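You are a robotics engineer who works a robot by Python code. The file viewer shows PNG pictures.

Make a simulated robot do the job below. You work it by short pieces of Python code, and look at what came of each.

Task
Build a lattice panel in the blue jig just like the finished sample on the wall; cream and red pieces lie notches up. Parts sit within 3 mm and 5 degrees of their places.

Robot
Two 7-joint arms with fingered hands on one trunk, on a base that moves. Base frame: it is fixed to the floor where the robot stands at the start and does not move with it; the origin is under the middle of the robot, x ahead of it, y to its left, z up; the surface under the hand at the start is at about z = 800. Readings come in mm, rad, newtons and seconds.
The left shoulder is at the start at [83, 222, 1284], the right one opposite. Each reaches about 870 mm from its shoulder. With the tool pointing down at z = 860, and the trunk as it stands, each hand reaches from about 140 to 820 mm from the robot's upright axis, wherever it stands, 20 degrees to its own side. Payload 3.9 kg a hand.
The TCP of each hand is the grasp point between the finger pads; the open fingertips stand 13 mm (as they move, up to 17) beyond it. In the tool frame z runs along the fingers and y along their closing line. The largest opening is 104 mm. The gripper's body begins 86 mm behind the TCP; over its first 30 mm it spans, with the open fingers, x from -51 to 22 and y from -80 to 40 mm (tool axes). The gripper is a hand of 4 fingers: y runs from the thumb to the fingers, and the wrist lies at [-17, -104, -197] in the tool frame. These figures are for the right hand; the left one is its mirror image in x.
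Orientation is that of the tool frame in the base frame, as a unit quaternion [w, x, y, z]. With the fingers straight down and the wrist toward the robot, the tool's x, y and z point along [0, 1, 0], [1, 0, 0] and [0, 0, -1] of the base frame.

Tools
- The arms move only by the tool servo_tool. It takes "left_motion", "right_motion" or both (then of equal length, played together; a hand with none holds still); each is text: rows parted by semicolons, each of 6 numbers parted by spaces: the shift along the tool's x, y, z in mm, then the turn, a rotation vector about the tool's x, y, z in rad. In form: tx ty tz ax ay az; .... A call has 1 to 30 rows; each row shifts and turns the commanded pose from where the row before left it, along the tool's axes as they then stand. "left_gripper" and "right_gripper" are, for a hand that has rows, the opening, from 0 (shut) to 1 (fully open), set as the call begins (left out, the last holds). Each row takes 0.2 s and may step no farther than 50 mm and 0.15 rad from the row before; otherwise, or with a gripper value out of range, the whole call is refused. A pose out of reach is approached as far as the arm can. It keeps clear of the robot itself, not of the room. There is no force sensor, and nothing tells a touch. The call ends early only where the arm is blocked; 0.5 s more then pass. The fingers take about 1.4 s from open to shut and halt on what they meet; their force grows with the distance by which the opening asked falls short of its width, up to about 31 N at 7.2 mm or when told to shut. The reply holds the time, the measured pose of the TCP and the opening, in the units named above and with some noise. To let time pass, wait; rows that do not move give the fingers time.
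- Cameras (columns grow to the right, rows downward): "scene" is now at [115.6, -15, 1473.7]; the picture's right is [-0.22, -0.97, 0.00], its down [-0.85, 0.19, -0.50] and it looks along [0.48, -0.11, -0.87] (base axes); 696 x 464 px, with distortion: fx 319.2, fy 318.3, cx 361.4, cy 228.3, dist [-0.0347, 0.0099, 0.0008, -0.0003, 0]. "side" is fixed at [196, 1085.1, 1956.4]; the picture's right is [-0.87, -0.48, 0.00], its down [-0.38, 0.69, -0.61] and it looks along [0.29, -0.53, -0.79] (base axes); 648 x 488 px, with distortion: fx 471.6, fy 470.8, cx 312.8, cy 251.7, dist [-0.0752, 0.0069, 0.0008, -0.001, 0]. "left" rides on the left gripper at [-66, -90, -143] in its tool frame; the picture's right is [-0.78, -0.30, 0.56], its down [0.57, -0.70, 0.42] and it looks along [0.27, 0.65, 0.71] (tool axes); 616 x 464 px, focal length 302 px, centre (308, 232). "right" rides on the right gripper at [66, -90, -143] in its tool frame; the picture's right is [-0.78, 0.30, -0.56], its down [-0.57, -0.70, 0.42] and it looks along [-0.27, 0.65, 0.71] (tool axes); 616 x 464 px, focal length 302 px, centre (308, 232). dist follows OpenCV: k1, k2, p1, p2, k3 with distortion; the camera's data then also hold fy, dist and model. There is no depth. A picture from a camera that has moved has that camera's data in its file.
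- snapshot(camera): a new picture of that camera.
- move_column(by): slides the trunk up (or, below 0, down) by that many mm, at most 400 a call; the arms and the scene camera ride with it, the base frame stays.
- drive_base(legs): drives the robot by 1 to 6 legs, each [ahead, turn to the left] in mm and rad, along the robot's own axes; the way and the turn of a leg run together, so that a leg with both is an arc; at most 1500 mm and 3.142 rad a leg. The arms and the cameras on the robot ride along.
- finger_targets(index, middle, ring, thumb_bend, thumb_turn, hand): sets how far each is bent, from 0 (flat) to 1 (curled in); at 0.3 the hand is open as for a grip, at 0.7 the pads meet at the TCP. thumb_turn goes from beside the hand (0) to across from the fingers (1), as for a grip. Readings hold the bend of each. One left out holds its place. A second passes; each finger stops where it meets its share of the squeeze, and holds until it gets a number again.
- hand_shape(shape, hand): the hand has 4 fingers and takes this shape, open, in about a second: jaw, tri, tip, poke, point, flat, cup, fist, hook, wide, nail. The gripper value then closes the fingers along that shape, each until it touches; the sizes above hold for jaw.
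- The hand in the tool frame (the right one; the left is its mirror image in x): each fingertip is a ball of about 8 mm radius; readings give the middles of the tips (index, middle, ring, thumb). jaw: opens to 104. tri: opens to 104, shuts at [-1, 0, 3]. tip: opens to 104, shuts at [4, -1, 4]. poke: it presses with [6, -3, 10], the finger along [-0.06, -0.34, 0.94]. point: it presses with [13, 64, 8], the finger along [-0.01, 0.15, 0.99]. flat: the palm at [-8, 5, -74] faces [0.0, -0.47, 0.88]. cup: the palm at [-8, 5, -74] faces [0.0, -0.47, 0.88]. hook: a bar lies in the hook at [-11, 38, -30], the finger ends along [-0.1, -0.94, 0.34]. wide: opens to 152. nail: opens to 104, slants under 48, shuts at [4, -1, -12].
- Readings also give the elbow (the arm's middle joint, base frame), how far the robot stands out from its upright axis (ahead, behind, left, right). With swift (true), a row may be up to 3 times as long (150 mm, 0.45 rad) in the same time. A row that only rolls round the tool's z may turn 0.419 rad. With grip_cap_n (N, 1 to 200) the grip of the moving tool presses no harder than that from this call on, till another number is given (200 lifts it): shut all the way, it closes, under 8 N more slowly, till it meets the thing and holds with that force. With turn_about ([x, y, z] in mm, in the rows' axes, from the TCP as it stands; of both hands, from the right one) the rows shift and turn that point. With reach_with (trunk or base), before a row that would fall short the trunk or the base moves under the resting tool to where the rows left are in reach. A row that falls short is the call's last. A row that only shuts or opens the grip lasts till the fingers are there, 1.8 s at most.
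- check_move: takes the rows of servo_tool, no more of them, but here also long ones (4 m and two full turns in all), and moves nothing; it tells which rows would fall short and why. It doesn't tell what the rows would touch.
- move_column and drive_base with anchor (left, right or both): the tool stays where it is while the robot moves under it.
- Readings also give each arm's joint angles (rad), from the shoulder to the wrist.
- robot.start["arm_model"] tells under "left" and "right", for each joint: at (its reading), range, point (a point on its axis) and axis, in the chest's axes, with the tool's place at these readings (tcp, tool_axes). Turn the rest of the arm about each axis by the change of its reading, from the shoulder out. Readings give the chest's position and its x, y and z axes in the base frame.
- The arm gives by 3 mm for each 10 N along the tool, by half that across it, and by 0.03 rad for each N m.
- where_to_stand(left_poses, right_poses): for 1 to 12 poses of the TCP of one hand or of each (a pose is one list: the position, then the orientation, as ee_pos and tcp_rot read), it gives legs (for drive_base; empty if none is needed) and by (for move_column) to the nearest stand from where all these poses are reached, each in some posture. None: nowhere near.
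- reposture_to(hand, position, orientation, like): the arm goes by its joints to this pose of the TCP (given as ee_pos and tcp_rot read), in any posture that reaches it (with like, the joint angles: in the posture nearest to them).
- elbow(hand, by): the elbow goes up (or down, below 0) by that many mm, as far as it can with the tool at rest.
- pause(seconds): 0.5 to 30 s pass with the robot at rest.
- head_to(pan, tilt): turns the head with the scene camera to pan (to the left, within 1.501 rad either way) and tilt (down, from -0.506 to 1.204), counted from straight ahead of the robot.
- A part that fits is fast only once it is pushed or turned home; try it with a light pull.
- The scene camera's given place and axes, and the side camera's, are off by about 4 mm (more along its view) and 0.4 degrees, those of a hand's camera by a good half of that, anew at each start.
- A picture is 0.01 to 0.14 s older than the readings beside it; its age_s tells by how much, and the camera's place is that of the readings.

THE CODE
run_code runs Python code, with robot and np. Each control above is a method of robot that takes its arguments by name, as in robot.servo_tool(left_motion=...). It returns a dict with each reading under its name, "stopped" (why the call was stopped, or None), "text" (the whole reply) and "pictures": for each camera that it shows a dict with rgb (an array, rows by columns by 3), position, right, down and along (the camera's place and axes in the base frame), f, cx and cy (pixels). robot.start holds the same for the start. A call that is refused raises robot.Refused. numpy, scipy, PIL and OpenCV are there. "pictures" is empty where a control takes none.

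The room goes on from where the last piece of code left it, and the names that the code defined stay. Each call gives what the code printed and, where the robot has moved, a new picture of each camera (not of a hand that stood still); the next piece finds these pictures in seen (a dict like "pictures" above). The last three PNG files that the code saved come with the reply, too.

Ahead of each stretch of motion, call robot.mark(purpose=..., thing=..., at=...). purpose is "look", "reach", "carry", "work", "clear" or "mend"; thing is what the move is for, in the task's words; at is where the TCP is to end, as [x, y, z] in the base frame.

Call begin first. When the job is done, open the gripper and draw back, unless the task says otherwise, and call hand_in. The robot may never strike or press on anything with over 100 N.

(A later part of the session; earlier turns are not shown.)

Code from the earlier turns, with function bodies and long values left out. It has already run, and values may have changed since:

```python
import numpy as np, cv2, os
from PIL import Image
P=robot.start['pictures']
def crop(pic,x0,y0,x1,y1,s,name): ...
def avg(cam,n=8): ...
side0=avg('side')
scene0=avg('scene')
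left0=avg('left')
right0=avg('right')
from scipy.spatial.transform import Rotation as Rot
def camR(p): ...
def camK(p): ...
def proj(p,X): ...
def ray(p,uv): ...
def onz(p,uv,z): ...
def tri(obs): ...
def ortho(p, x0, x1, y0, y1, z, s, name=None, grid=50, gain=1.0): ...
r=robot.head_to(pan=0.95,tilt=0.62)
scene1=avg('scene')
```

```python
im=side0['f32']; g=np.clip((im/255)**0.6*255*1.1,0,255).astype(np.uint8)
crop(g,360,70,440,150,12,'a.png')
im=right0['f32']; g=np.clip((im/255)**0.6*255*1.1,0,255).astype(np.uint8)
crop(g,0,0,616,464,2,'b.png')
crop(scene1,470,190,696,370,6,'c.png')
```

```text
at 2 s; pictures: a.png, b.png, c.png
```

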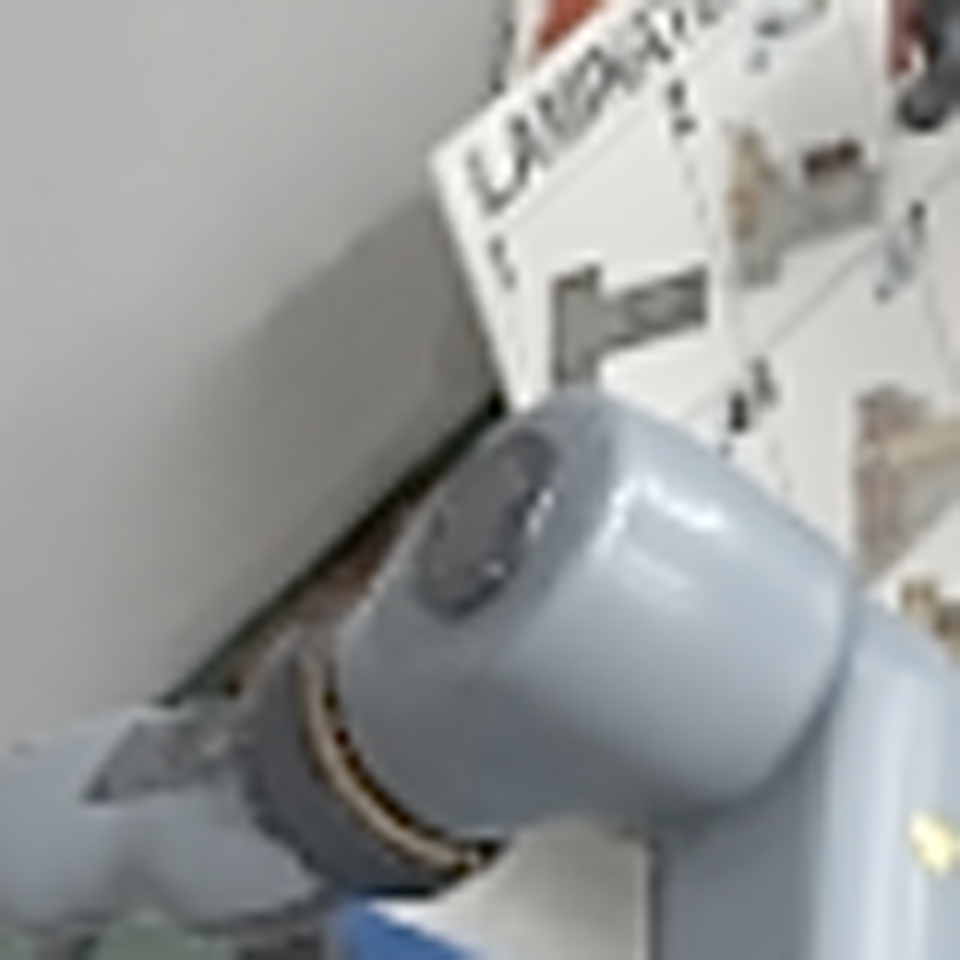

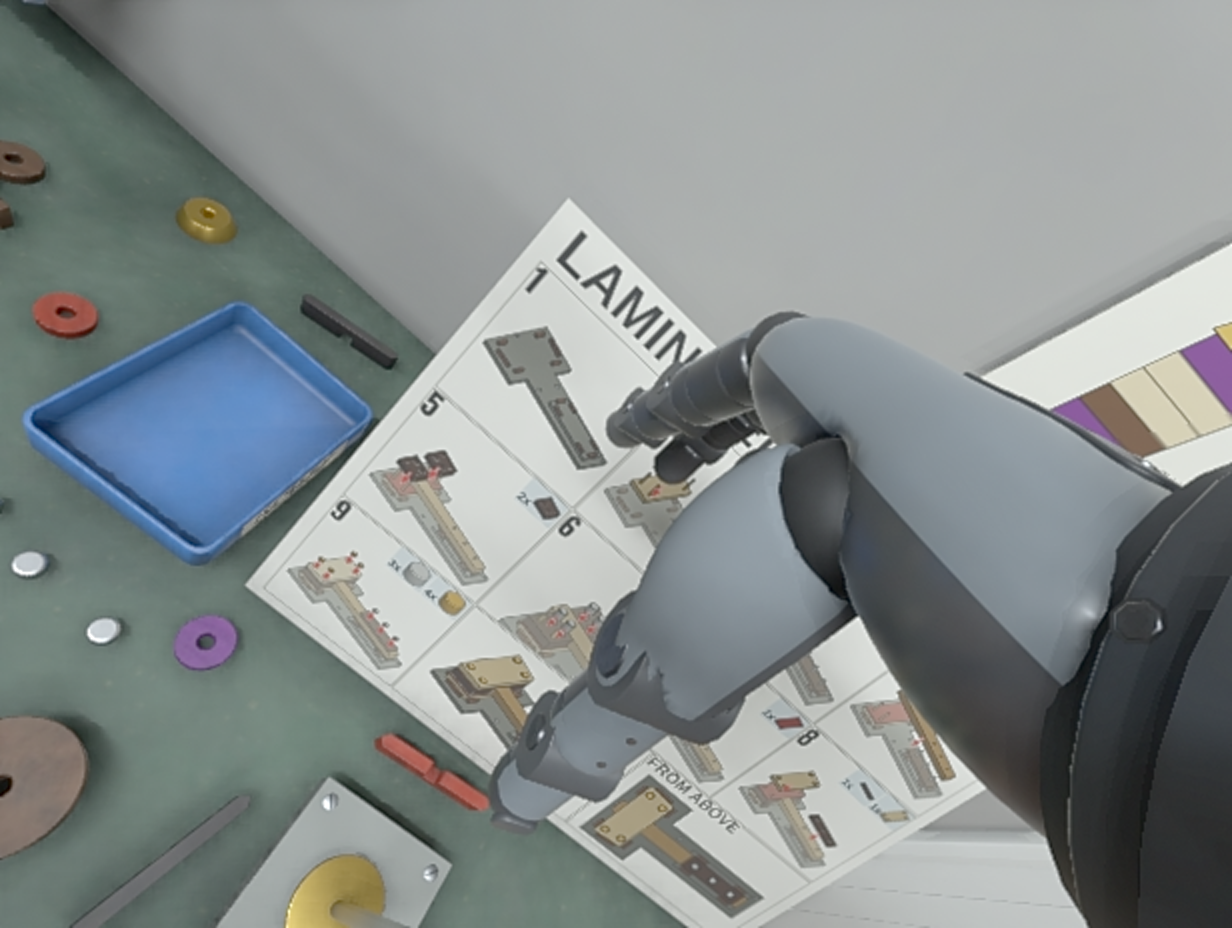

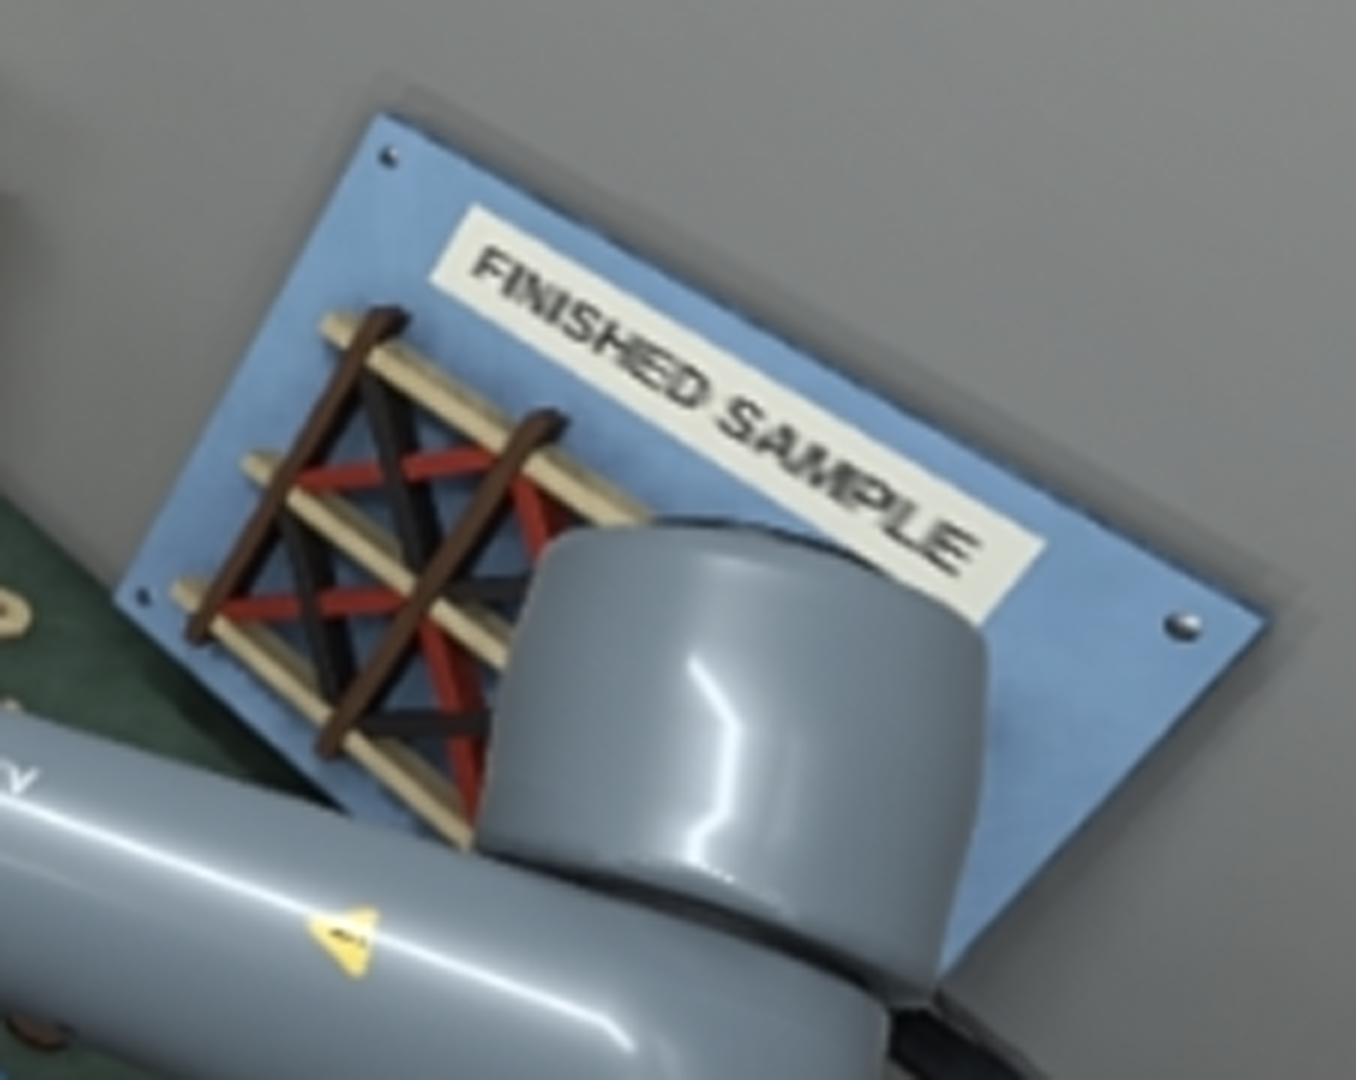

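```python
ang=np.radians(7.6)
Nn=np.array([np.cos(ang),-np.sin(ang),0]); Uu=np.array([np.sin(ang),np.cos(ang),0])
def nu(X): X=np.asarray(X,float); return np.round([X@Nn,X@Uu,X[2]],1)
def T(name,obs):
    X,res=tri(obs); print(name,np.round(X,1),'nu',nu(X),res); return X
T('lam TL',[(scene0,(429,91)),(side0,(396,83)),(right0,(284.5,99))])
T('lam BL',[(scene0,(421,223)),(right0,(123,293))])
T('lam BR',[(scene0,(586.5,213)),(side0,(471,106))])
T('rod top',[(scene0,(544,200.5)),(side0,(483,97))])
T('ring TR',[(scene1,(468.5,205)),(side0,(226,220.5))])
T('ring TL',[(scene1,(386,152.5)),(side0,(93,343))])
T('ring BL',[(scene1,(350,222)),(side0,(172.5,424))])
T('samp TL',[(scene1,(533.5,209)),(side0,(244,164.5)),(scene0,(93,57.5)),(left0,(29,214))])
T('samp TR',[(scene1,(681,293.5)),(side0,(313.5,109.5)),(scene0,(249,48)),(left0,(212,29))])
T('samp BR',[(side0,(329,178.5)),(scene0,(275.5,158.5)),(left0,(365,225))])
T('samp BL',[(side0,(269.5,234.5)),(scene1,(489,290))])
T('gold',[(side0,(363,220.5)),(scene0,(257.7,229)),(left0,(395.5,385)),(scene1,(513.5,417.5))])
T('purple',[(side0,(337,232)),(scene0,(230.5,218)),(scene1,(500,380))])
T('redwasher',[(side0,(379,183)),(scene0,(339,207)),(left0,(555,268)),(right0,(33,156.5))])
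ortho(side0,-400,600,-500,900,250,0.8,'a.png',grid=100)
ortho(side0,-400,600,-500,900,0,0.8,'b.png',grid=100)
```

```text
lam TL [ 626.3 -268.4 1064.8] nu [ 656.3 -183.2 1064.8] [array([-1.04, -1.72]), array([0.51, 0.43]), array([0.49, 2.57])]
lam BL [ 480.3 -246.8  796.8] nu [ 508.7 -181.2  796.8] [array([-1.37, -1.52]), array([-0.65,  4.13])]
lam BR [ 419.4 -688.4  785.9] nu [ 506.7 -626.9  785.9] [array([ 0.52, -2.1 ]), array([0.6, 1.2])]
rod top [ 352.5 -393.2 1028.2] nu [ 401.4 -343.2 1028.2] [array([ 0.63, -2.46]), array([0.53, 1.16])]
ring TR [ 768.9  503.7 1058.5] nu [ 695.5  601.  1058.5] [array([ 0.35, -0.26]), array([0.2 , 0.41])]
ring TL [ 820.4  922.6 1056.6] nu [ 691.1 1023.  1056.6] [array([-0.05,  0.04]), array([-0.06, -0.1 ])]
ring BL [667.9 940.5 798.5] nu [ 537.7 1020.6  798.5] [array([ 0.07, -0.04]), array([0.08, 0.1 ])]
samp TL [ 802.8  356.9 1115.2] nu [ 748.6  459.9 1115.2] [array([-1.24, -2.66]), array([1.13, 0.75]), array([1.83, 0.89]), array([ 2.69, -2.41])]
samp TR [ 759.8   59.2 1114.8] nu [ 745.3  159.1 1114.8] [array([-2.03, -4.65]), array([0.68, 0.82]), array([1.61, 0.91]), array([ 3.82, -2.32])]
samp BR [695.7  71.  874.6] nu [680.2 162.4 874.6] [array([0.41, 0.7 ]), array([ 0.04, -0.67]), array([-0.25, -0.79])]
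samp BL [742.7 362.9 866.3] nu [688.2 458.  866.3] [array([0.51, 0.89]), array([ 0.97, -0.6 ])]
gold [534.1 137.5 819.5] nu [511.2 206.9 819.5] [array([0.96, 1.03]), array([ 1.36, -0.28]), array([2.55, 0.21]), array([-0.11, -3.97])]
purple [592.5 205.4 800.3] nu [560.1 281.9 800.3] [array([0.81, 0.8 ]), array([1.77, 0.05]), array([-0.01, -2.61])]
redwasher [567.  -59.9 805.4] nu [569.9  15.6 805.4] [array([0.18, 0.35]), array([-0.35, -1.75]), array([-0.73, -1.21]), array([-2.47,  2.84])]
at 2 s; pictures: a.png, b.png
```

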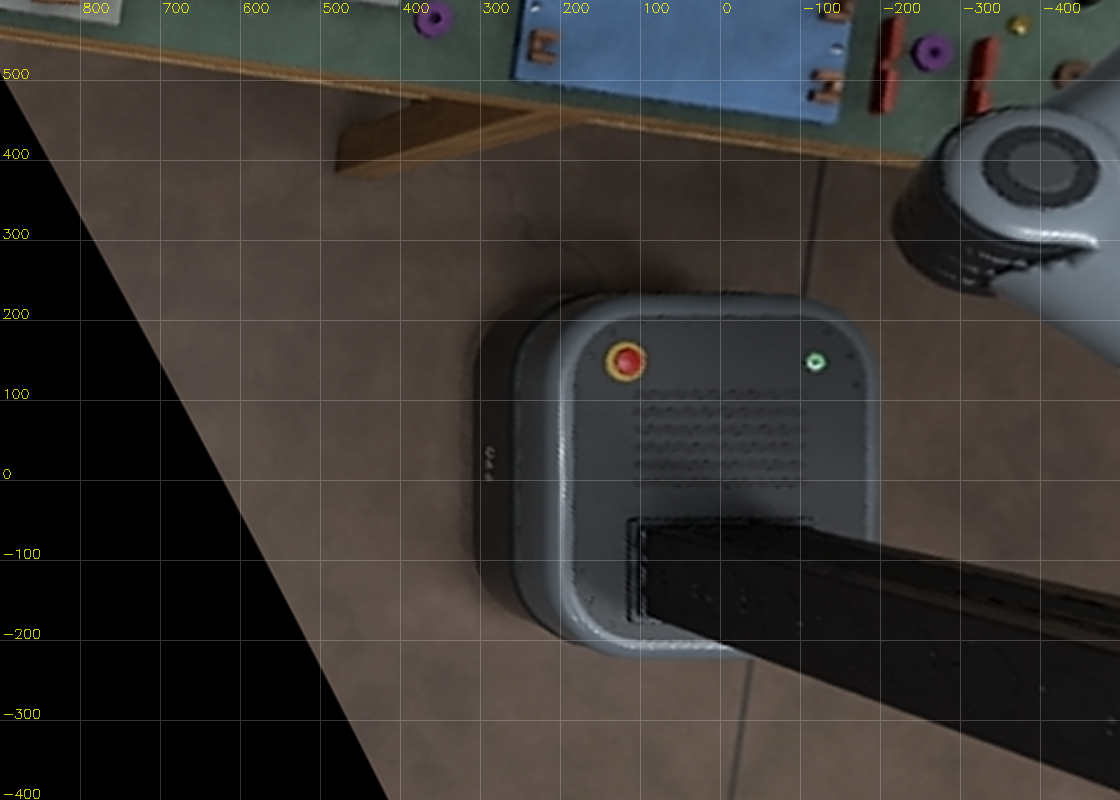

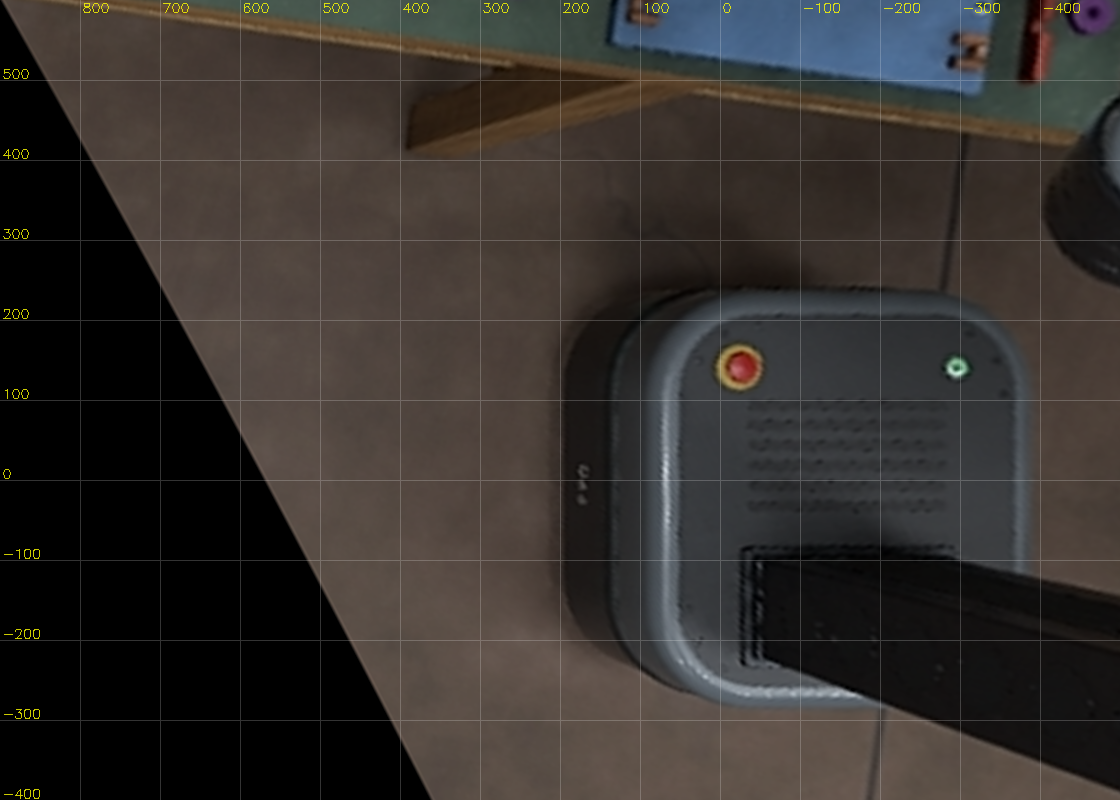

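```python
from scipy.optimize import least_squares
AM=robot.start['arm_model']
S=dict(r)   # last readings
def q2R(q): return Rot.from_quat([q[1],q[2],q[3],q[0]]).as_matrix()
def R2q(R):
    x,y,z,w=Rot.from_matrix(R).as_quat(); return [float(w),float(x),float(y),float(z)]
def rv(v): return cv2.Rodrigues(np.asarray(v,float))[0]
def logR(R): return Rot.from_matrix(R).as_rotvec()
def fk(h,q,full=False):
    m=AM[h]; R=np.eye(3); t=np.zeros(3); pts=[]; axs=[]
    for i in range(7):
        a=np.array(m['axis'][i]); a=a/np.linalg.norm(a); p=np.array(m['point'][i])
        pts.append(R@p+t); axs.append(R@a)
        Ri=rv(a*(q[i]-m['at'][i])); ti=p-Ri@p
        t=R@ti+t; R=R@Ri
    P_=R@np.array(m['tcp'])+t; RR=R@np.array(m['tool_axes']).T
    return (P_,RR,np.array(pts),np.array(axs)) if full else (P_,RR)
def Rz(a): return rv([0,0,a])
def down(yaw_deg,bench=True):
    # tool pointing down; tool y heading = yaw (deg, from bench normal, +left)
    a=np.radians(yaw_deg)-(ang if bench else 0)
    y=np.array([np.cos(a),np.sin(a),0]); z=np.array([0,0,-1.]); return np.c_[np.cross(y,z),y,z]
def W(n,u,z): return Nn*n+Uu*u+np.array([0,0,z])
def ik(h,p,R,stand=(0,0,0,1280),q0=None,tries=1,marg=0.05):
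    Rb=Rz(stand[2]); pc=Rb.T@(np.asarray(p)-[stand[0],stand[1],stand[3]]); Rc=Rb.T@R
    rg=np.array(AM[h]['range']); lo=rg[:,0]+marg; hi=rg[:,1]-marg
    best=None; rs=np.random.RandomState(0)
    for k in range(tries):
        q=np.clip(np.array(q0 if q0 is not None else AM['left']['at']) if k==0 else rs.uniform(lo,hi),lo,hi)
        for it in range(80):
            P_,RR,pts,axs=fk(h,q,True)
            e=np.r_[pc-P_,200*logR(Rc@RR.T)]
            if np.linalg.norm(e)<0.3: break
            J=np.r_[np.cross(axs,P_-pts).T,200*axs.T]
            act=np.ones(7,bool)
            for _ in range(3):
                Ja=J*act; dq=Ja.T@np.linalg.solve(Ja@Ja.T+400*np.eye(6),e)
                bad=((q<=lo)&(dq<0))|((q>=hi)&(dq>0))
                if not bad.any(): break
                act&=~bad
            m_=np.abs(dq).max()
            if m_>0.3: dq*=0.3/m_
            q=np.clip(q+dq,lo,hi)
        c=np.linalg.norm(e)
        if best is None or c<best[0]: best=(c,q)
        if c<0.5: break
    return best
print(fk('left',S['left_joint angles']), down(7.6))
for h,st in (('left',(0,0,0,1280)),('left',(0,0,0,1150)),('left',(0,0,0.6,1200)),('right',(0,0,0.6,1200)),('right',(0,0,0.9,1200))):
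    print(h,st)
    for n,u in ((425,445),(357,545),(493,345),(493,545),(650,445)):
        print(n,u,[ (y,int(ik(h,W(n,u,815),down(y),st,tries=4)[0])) for y in (-135,-90,-45,0,45,90,135)])
```

```text
(array([ 557.24338596,   99.79256017, -246.66764547]), array([[-8.21799039e-04,  9.99999371e-01, -7.76587110e-04],
       [ 9.99999453e-01,  8.21290007e-04, -6.55580307e-04],
       [-6.54932085e-04, -7.77125440e-04, -9.99999489e-01]])) [[-0.  1.  0.]
 [ 1.  0.  0.]
 [ 0.  0. -1.]]
left (0, 0, 0, 1280)
425 445 [(-135, 0), (-90, 0), (-45, 0), (0, 0), (45, 0), (90, 0), (135, 0)]
357 545 [(-135, 0), (-90, 0), (-45, 0), (0, 0), (45, 0), (90, 0), (135, 0)]
493 345 [(-135, 0), (-90, 0), (-45, 0), (0, 0), (45, 0), (90, 0), (135, 0)]
493 545 [(-135, 39), (-90, 25), (-45, 0), (0, 0), (45, 0), (90, 0), (135, 0)]
650 445 [(-135, 95), (-90, 72), (-45, 21), (0, 0), (45, 0), (90, 3), (135, 58)]
left (0, 0, 0, 1150)
425 445 [(-135, 0), (-90, 0), (-45, 0), (0, 0), (45, 0), (90, 0), (135, 0)]
357 545 [(-135, 0), (-90, 0), (-45, 0), (0, 0), (45, 0), (90, 0), (135, 0)]
493 345 [(-135, 0), (-90, 0), (-45, 0), (0, 0), (45, 0), (90, 0), (135, 0)]
493 545 [(-135, 11), (-90, 0), (-45, 0), (0, 0), (45, 0), (90, 0), (135, 0)]
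650 445 [(-135, 72), (-90, 42), (-45, 0), (0, 0), (45, 0), (90, 0), (135, 27)]
left (0, 0, 0.6, 1200)
425 445 [(-135, 30), (-90, 3), (-45, 0), (0, 0), (45, 0), (90, 0), (135, 0)]
357 545 [(-135, 25), (-90, 7), (-45, 0), (0, 0), (45, 0), (90, 0), (135, 0)]
493 345 [(-135, 49), (-90, 14), (-45, 0), (0, 0), (45, 0), (90, 0), (135, 22)]
493 545 [(-135, 99), (-90, 80), (-45, 32), (0, 0), (45, 0), (90, 0), (135, 45)]
650 445 [(-135, 170), (-90, 134), (-45, 92), (0, 51), (45, 47), (90, 82), (135, 131)]
right (0, 0, 0.6, 1200)
425 445 [(-135, 53), (-90, 51), (-45, 7), (0, 0), (45, 0), (90, 0), (135, 0)]
357 545 [(-135, 102), (-90, 104), (-45, 65), (0, 14), (45, 0), (90, 0), (135, 12)]
493 345 [(-135, 16), (-90, 0), (-45, 0), (0, 0), (45, 0), (90, 0), (135, 0)]
493 545 [(-135, 133), (-90, 124), (-45, 85), (0, 34), (45, 0), (90, 5), (135, 60)]
650 445 [(-135, 132), (-90, 106), (-45, 65), (0, 11), (45, 0), (90, 19), (135, 67)]
right (0, 0, 0.9, 1200)
425 445 [(-135, 5), (-90, 0), (-45, 0), (0, 0), (45, 0), (90, 0), (135, 0)]
357 545 [(-135, 54), (-90, 55), (-45, 23), (0, 0), (45, 0), (90, 0), (135, 0)]
493 345 [(-135, 0), (-90, 0), (-45, 0), (0, 0), (45, 0), (90, 0), (135, 0)]
493 545 [(-135, 86), (-90, 75), (-45, 38), (0, 0), (45, 0), (90, 0), (135, 7)]
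650 445 [(-135, 87), (-90, 62), (-45, 18), (0, 0), (45, 0), (90, 0), (135, 30)]
at 2 s; pictures: none, as the robot has not moved
```

```python
CMD={'left':(np.array(S['left_ee_pos']),q2R(S['left_tcp_rot'])),'right':(np.array(S['right_ee_pos']),q2R(S['right_tcp_rot']))}
LOG=[]
def upd(r):
    for k,v in r.items():
        if k not in('pictures','text'): S[k]=v
    return r
def meas(h): return np.array(S[h+'_ee_pos'],float),q2R(S[h+'_tcp_rot'])
def yawof(R): return np.degrees(np.arctan2(R[1,1],R[0,1])+ang)
def status(h):
    p,R=meas(h); c,Rc=CMD[h]
    print(h,'t',S['clock'],'nu',nu(p),'yaw %.2f'%yawof(R),'err',nu(p-c),'rot',np.round(np.degrees(logR(R@Rc.T)),2),'gap',S[h+'_finger_gap'],'stopped',S['stopped'])
    print('   tips',S[h+'_fingertips'],'q',S[h+'_joint angles'],'elbow',nu(S[h+'_elbow']),'chest',S['chest position'])
def dense(p0,R0,wps,blend=40):
    ps=[np.asarray(p0,float)]+[np.asarray(w[0],float) for w in wps]; Rs=[R0]+[w[1] for w in wps]
    vs=[(w[2] if len(w)>2 else 45) for w in wps]
    def at(i,t): return ps[i]+(ps[i+1]-ps[i])*t, rv(logR(Rs[i+1]@Rs[i].T)*t)@Rs[i]
    L=[max(np.linalg.norm(ps[i+1]-ps[i]),1e-3) for i in range(len(wps))]
    out=[]
    for i in range(len(wps)):
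        a=0 if i==0 else min(blend,0.45*L[i],0.45*L[i-1])/L[i]
        b=1 if i==len(wps)-1 else 1-min(blend,0.45*L[i],0.45*L[i+1])/L[i]
        for t in np.linspace(a,b,40): out.append(at(i,t)+(vs[i],))
        if i<len(wps)-1:
            A=at(i,b); C=at(i+1,min(blend,0.45*L[i],0.45*L[i+1])/L[i+1])
            for t in np.linspace(0,1,22)[1:-1]:
                pp=(1-t)**2*A[0]+2*t*(1-t)*ps[i+1]+t*t*C[0]
                RR=rv((1-t)**2*logR(A[1]@Rs[i+1].T)+t*t*logR(C[1]@Rs[i+1].T))@Rs[i+1]
                out.append((pp,RR,vs[i]*(1-t)+vs[i+1]*t))
    return out
def plan(h,wps,blend=40,n=None,wmax=0.135,start=None):
    p0,R0=start or CMD[h]; D=dense(p0,R0,wps,blend)
    c=[0]
    for a,b in zip(D[:-1],D[1:]):
        c.append(c[-1]+max(np.linalg.norm(b[0]-a[0])/b[2],np.linalg.norm(logR(b[1]@a[1].T))/wmax,1e-7))
    c=np.array(c); tot=c[-1]
    if n is None: n=int(np.ceil(tot+(1 if tot>2.5 else 0)-1e-6)) or 1
    w=np.ones(n)
    if n>=4 and n-1>=tot-1e-6: w[0]=w[-1]=0.5
    s=np.cumsum(w)/w.sum()*tot; poses=[]
    for x in s:
        j=min(max(np.searchsorted(c,x),1),len(D)-1); t=np.clip((x-c[j-1])/(c[j]-c[j-1]),0,1)
        poses.append((D[j-1][0]+(D[j][0]-D[j-1][0])*t, rv(logR(D[j][1]@D[j-1][1].T)*t)@D[j-1][1]))
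    return poses
def rows(start,poses):
    p,R=start; o=[]
    for pp,RR in poses:
        o.append(' '.join(['%.3f'%v for v in R.T@(pp-p)]+['%.5f'%v for v in logR(R.T@RR)])); p,R=pp,RR
    return '; '.join(o)
def check(h,wps,blend=40):
    ps=plan(h,wps,blend)
    if len(ps)>30: ps=plan(h,wps,blend,n=30)
    r=robot.check_move(**{h+'_motion':rows(CMD[h],ps)}); print(len(ps),r['text']); return r
def play(d,grip=None,**kw):
    # d: hand -> list of poses
    n=max(len(v) for v in d.values()); r=None
    d={h:v+[v[-1]]*(n-len(v)) for h,v in d.items()}
    for i in range(0,n,30):
        a=dict(kw)
        for h,v in d.items():
            a[h+'_motion']=rows(CMD[h],v[i:i+30])
            if grip and grip.get(h) is not None and i==0: a[h+'_gripper']=grip[h]
        r=upd(robot.servo_tool(**a)); LOG.append(dict(S))
        for h,v in d.items(): CMD[h]=v[i:i+30][-1]
        if r['stopped']:
            print('STOPPED',r['text'])
            for h in d: CMD[h]=meas(h)
            raise RuntimeError('stopped')
    return r
def go(h,wps,grip=None,blend=40,n=None,**kw):
    r=play({h:plan(h,wps,blend,n)},{h:grip},**kw); status(h); return r
def mark(purpose,thing,p): robot.mark(purpose=purpose,thing=thing,at=[float(round(v,1)) for v in p])
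wp=[(W(590,445,905),down(0))]
check('left',wp)
mark('reach','cream piece',W(597,445,815))
upd(robot.head_to(pan=0.45,tilt=0.95))
upd(robot.hand_shape(shape='tri',hand='left')); status('left')
r=go('left',wp,grip=0.32)
print(r['text'])
```

```text
8 every row is in reach
left fingertips at the last pose, as now bent (base frame): [[700.0, 344.0, 902.0], [704.0, 366.0, 901.0], [707.0, 390.0, 905.0], [584.0, 371.0, 904.0]]
left t 4.0 nu [ 539.6  172.9 1033.5] yaw 7.52 err [-0.   0.1  0. ] rot [0. 0. 0.] gap 103.7 stopped None
   tips [[-11.9, 59.2, 2.7], [11.2, 59.9, 4.2], [30.2, -7.3, -50.9], [0.0, -60.4, 1.0]] q [0.707, 0.846, -0.869, 2.131, 0.506, -1.511, 1.182] elbow [ 209.4  429.8 1148.8] chest [0.4, 0.6, 1279.9]
left t 6.1 nu [589.3 444.9 904.6] yaw 0.06 err [-0.7 -0.1 -0.4] rot [-0.16  0.01  0.06] gap 30.7 stopped None
   tips [[-8.9, 23.8, 4.3], [10.9, 24.6, 4.1], [29.7, -7.2, -54.0], [0.0, -24.8, 3.0]] q [0.511, 1.11, -0.761, 1.566, 0.916, -0.747, 0.466] elbow [ 139.2  482.5 1174.3] chest [0.6, 0.7, 1279.8]
clock: 6.1
left_ee_pos: [643.0, 363.0, 904.6]
left_tcp_rot: [0.001, 0.752, 0.659, -0.001]
left_finger_gap: 30.7
left_shape: tri
left_bend: [0.57, 0.58, 0.95, 0.58, 1.0]
left_fingertips: [[-8.9, 23.8, 4.3], [10.9, 24.6, 4.1], [29.7, -7.2, -54.0], [0.0, -24.8, 3.0]]
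left_joint angles: [0.511, 1.11, -0.761, 1.566, 0.916, -0.747, 0.466]
left_elbow: [201.8, 459.8, 1174.3]
right_ee_pos: [451.6, -346.8, 1084.0]
right_tcp_rot: [-0.001, 0.707, 0.707, 0.001]
right_finger_gap: 103.4
right_shape: jaw
right_bend: [0.3, 0.3, 0.3, 0.3, 0.98]
right_fingertips: [[12.2, 59.1, 3.3], [-10.7, 60.1, 4.5], [-35.6, 58.8, 0.3], [-0.2, -60.0, 1.2]]
right_joint angles: [0.051, 2.559, -0.616, 2.428, 0.483, -0.113, 1.852]
right_elbow: [87.1, -395.7, 1513.6]
left joints allow a turn about the tool's z of: [1.222, -2.269]
trunk travel left (down, up): [-732.0, 208.0]
robot x, y, heading: [-0.3, 2.8, 0.005]
stands out: [707.0, 235.0, 534.0, 472.0]
chest position: [0.6, 0.7, 1279.8]
chest axes: [[1.0, 0.0001, -0.0002], [-0.0001, 1.0, 0.0], [0.0002, 0.0, 1.0]]
head pan, tilt: [0.449, 0.948]
at 6 s; pictures: scene, left, side
```

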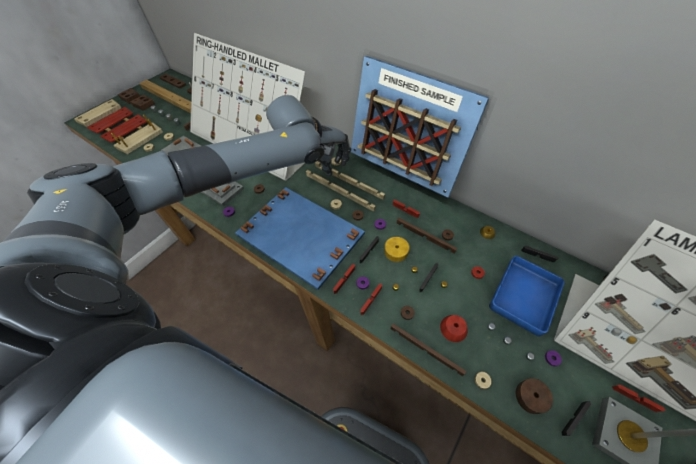

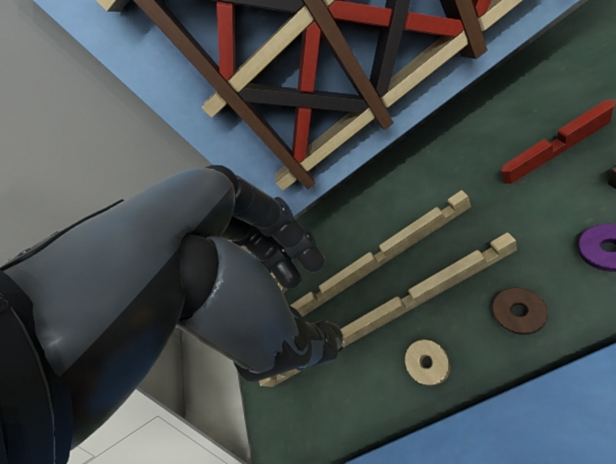

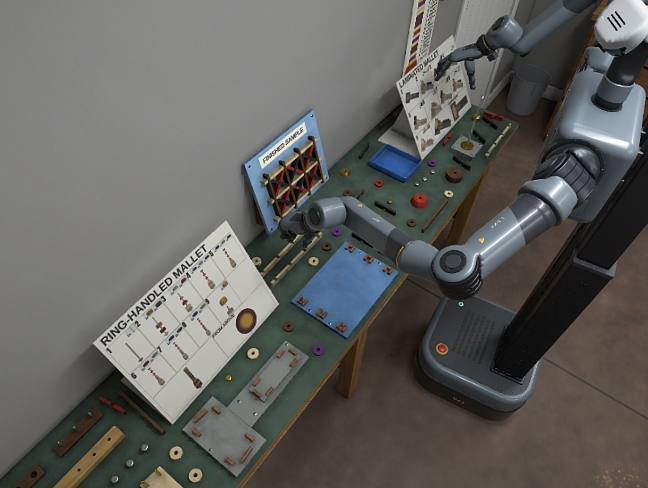

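```python
side1=avg('side'); scene2=avg('scene'); L1=avg('left')
def gam(p,g=0.65): return np.clip((p['f32']/255)**g*255*1.05,0,255).astype(np.uint8)
crop(gam(side1),345,95,445,185,11,'a.png')
crop(scene2,340,50,500,210,7,'b.png')
crop(gam(L1,0.8),240,130,616,410,4,'c.png')
print({k:v for k,v in L1.items() if k not in('rgb','f32')})
```

```text
{'position': array([ 544.7,  309.4, 1048.8]), 'right': array([-0.3955, -0.7316, -0.5553]), 'down': array([-0.6205,  0.6586, -0.4257]), 'along': array([ 0.6772,  0.1762, -0.7145]), 'f': 302.4, 'cx': 308.0, 'cy': 232.0, 'age_s': 0.08}
at 6 s; pictures: a.png, b.png, c.png
```

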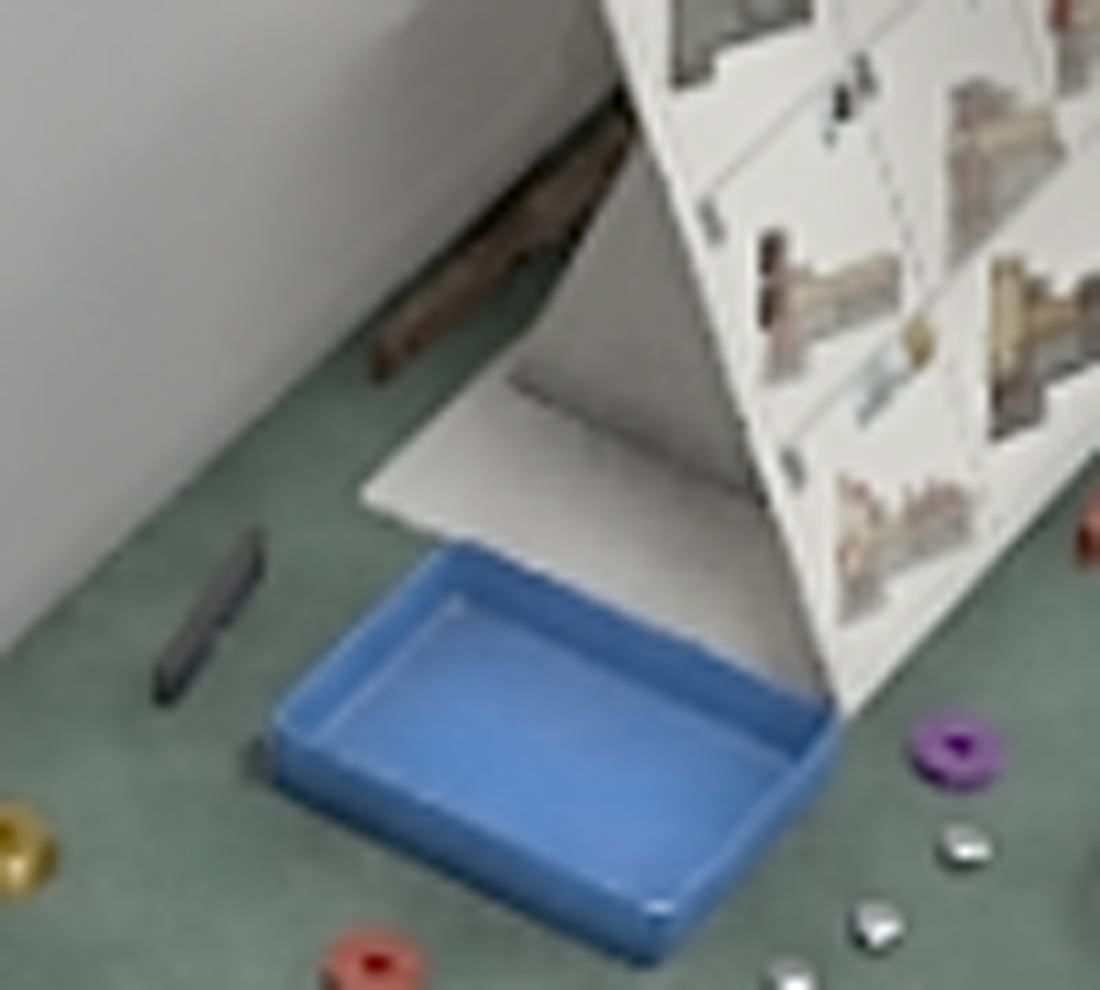

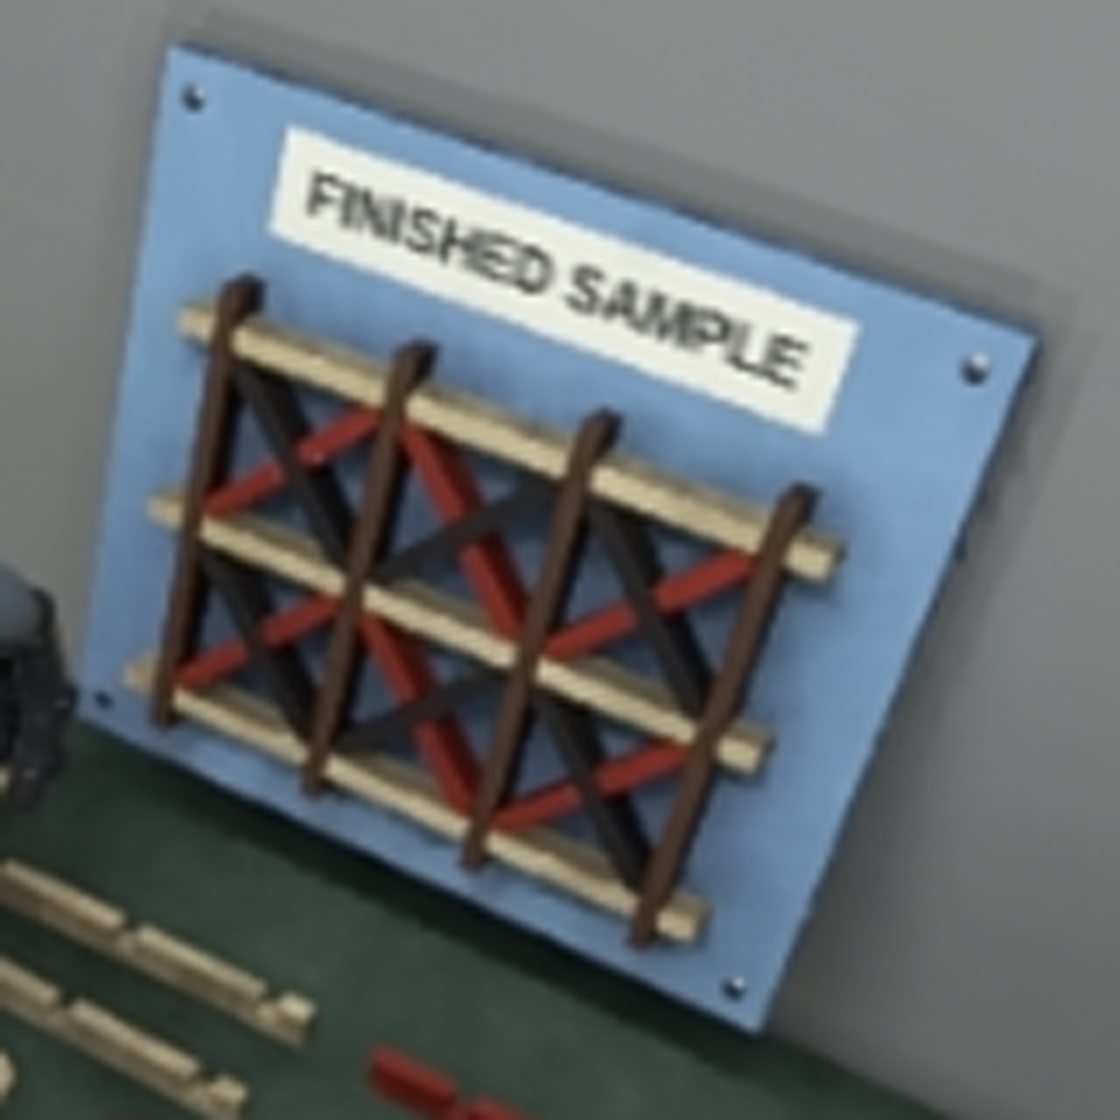

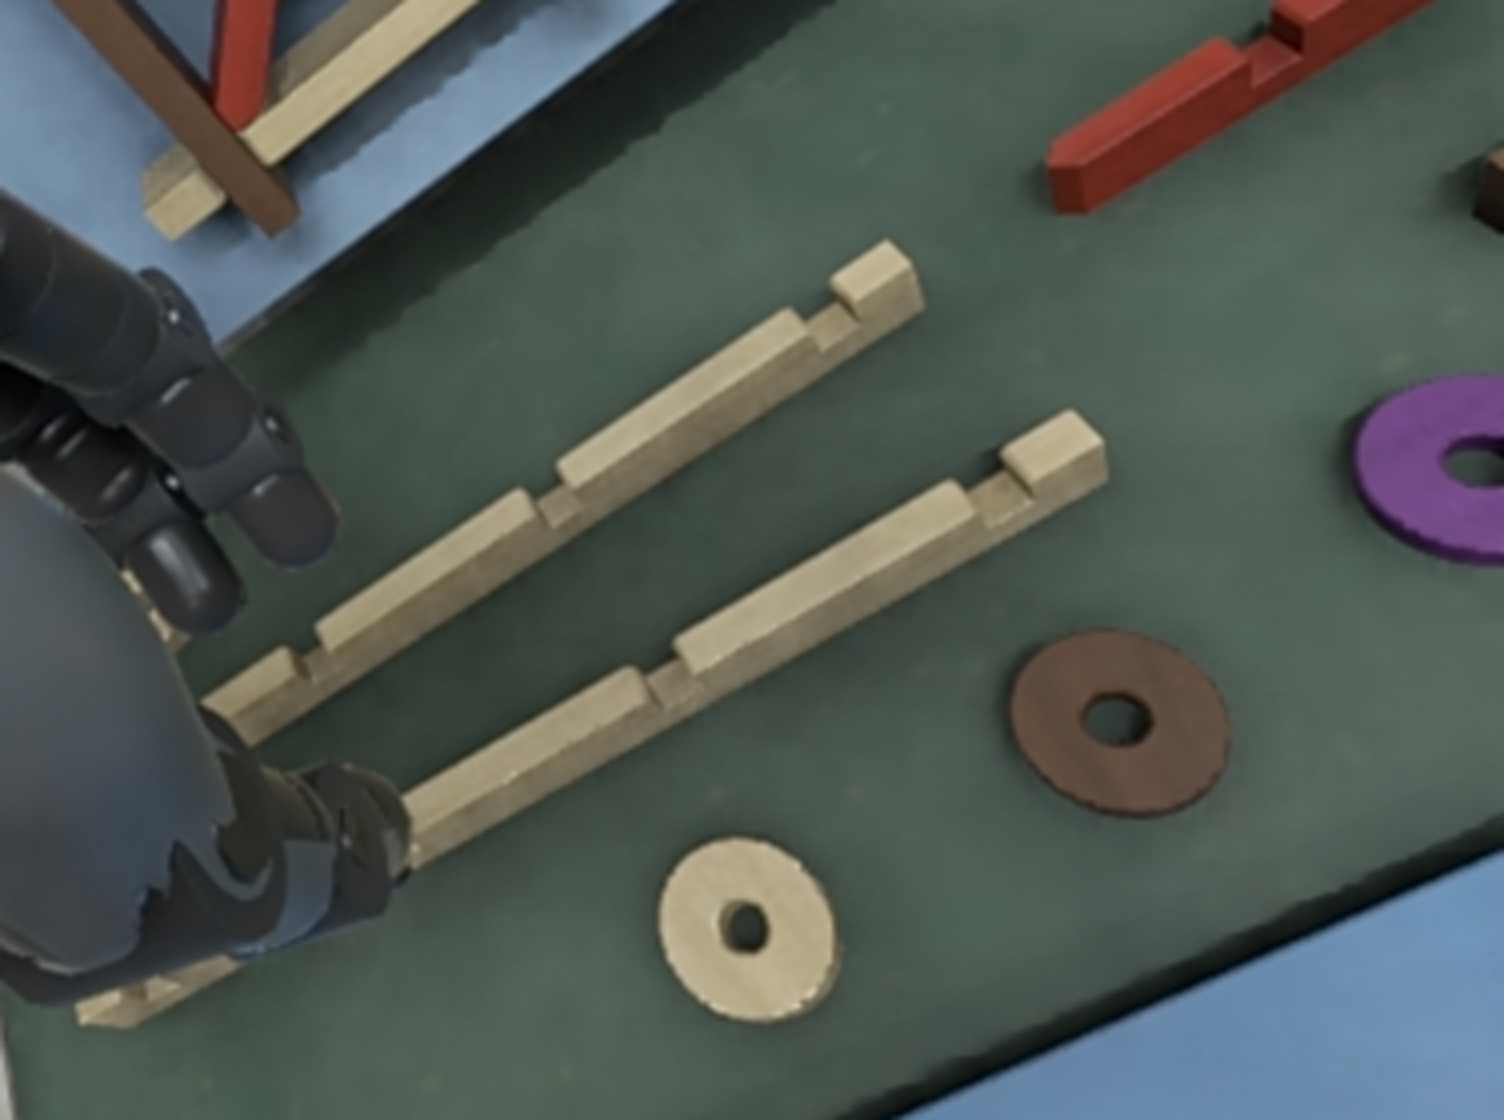

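```python
def c2(x,y,x0,y0,s): return (x0+x/s,y0+y/s)
cc=lambda x,y:c2(x,y,240,130,4)
for nm,pt,z in [('A top far R',(1073,409),812),('A top near R',(1104,443),812),('A bot near R',(1108,481),798),('A top near L',(77,1022),812),('A bot near L',(135,1028),798),
                ('B top far R',(886,239),812),('B top near R',(914,266),812),('B bot near R',(925,308),798),
                ('An1',(1030,486),811),('An1b',(976,513),811),('An2',(692,672),811),('An2b',(645,695),811),('Bn1',(853,312),811),('Bn1b',(808,339),811),('Bn2',(575,484),811),('Bn2b',(535,510),811),('Bn3',(330,645),811),('Bn3b',(297,668),811),
                ('cream washer',(746,929),804),('brown washer',(1119,720),804)]:
    print(nm,nu(onz(L1,cc(*pt),z)))
cs=lambda x,y:c2(x,y,345,95,11)
for nm,pt,z in [('brown4 left top',(375,350),812),('brown4 left bot',(378,380),798),('brown4 far top',(625,115),812),('foot corner',(360,495),801),('gusset rear',(508,378),801),('wall',(0,655),798),('wall2',(615,90),798),('blk L',(160,680),812),('blk R',(258,533),812)]:
    print(nm,nu(onz(side1,cs(*pt),z)))
crop(gam(left0,0.8),160,240,500,464,4,'a.png')
crop(gam(L1,0.8),150,0,520,200,4,'b.png')
```

```text
A top far R [597.8 324.  812. ]
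A top near R [589.7 324.5 812. ]
A bot near R [588.6 325.5 798. ]
A top near L [594.5 570.  812. ]
A bot near L [591.7 564.7 798. ]
B top far R [649.7 325.6 812. ]
B top near R [640.6 325.5 812. ]
B bot near R [639.  326.8 798. ]
An1 [590.1 338.1 811. ]
An1b [590.9 348.  811. ]
An2 [592.2 407.  811. ]
An2b [593.  417.3 811. ]
Bn1 [640.  339.9 811. ]
Bn1b [640.5 350.1 811. ]
Bn2 [642.1 407.2 811. ]
Bn2b [642.2 417.8 811. ]
Bn3 [642.1 476.4 811. ]
Bn3b [641.8 486.6 811. ]
cream washer [549.4 423.8 804. ]
brown washer [551.5 351.9 804. ]
brown4 left top [ 731.1 -245.6  812. ]
brown4 left bot [ 729.7 -248.1  798. ]
brown4 far top [ 730.3 -421.7  812. ]
foot corner [ 699.7 -186.6  801. ]
gusset rear [ 691.7 -273.6  801. ]
wall [754.3 -45.4 798. ]
wall2 [ 749.5 -451.9  798. ]
blk L [696.4 -53.  812. ]
blk R [ 710.7 -136.1  812. ]
at 6 s; pictures: a.png, b.png
```

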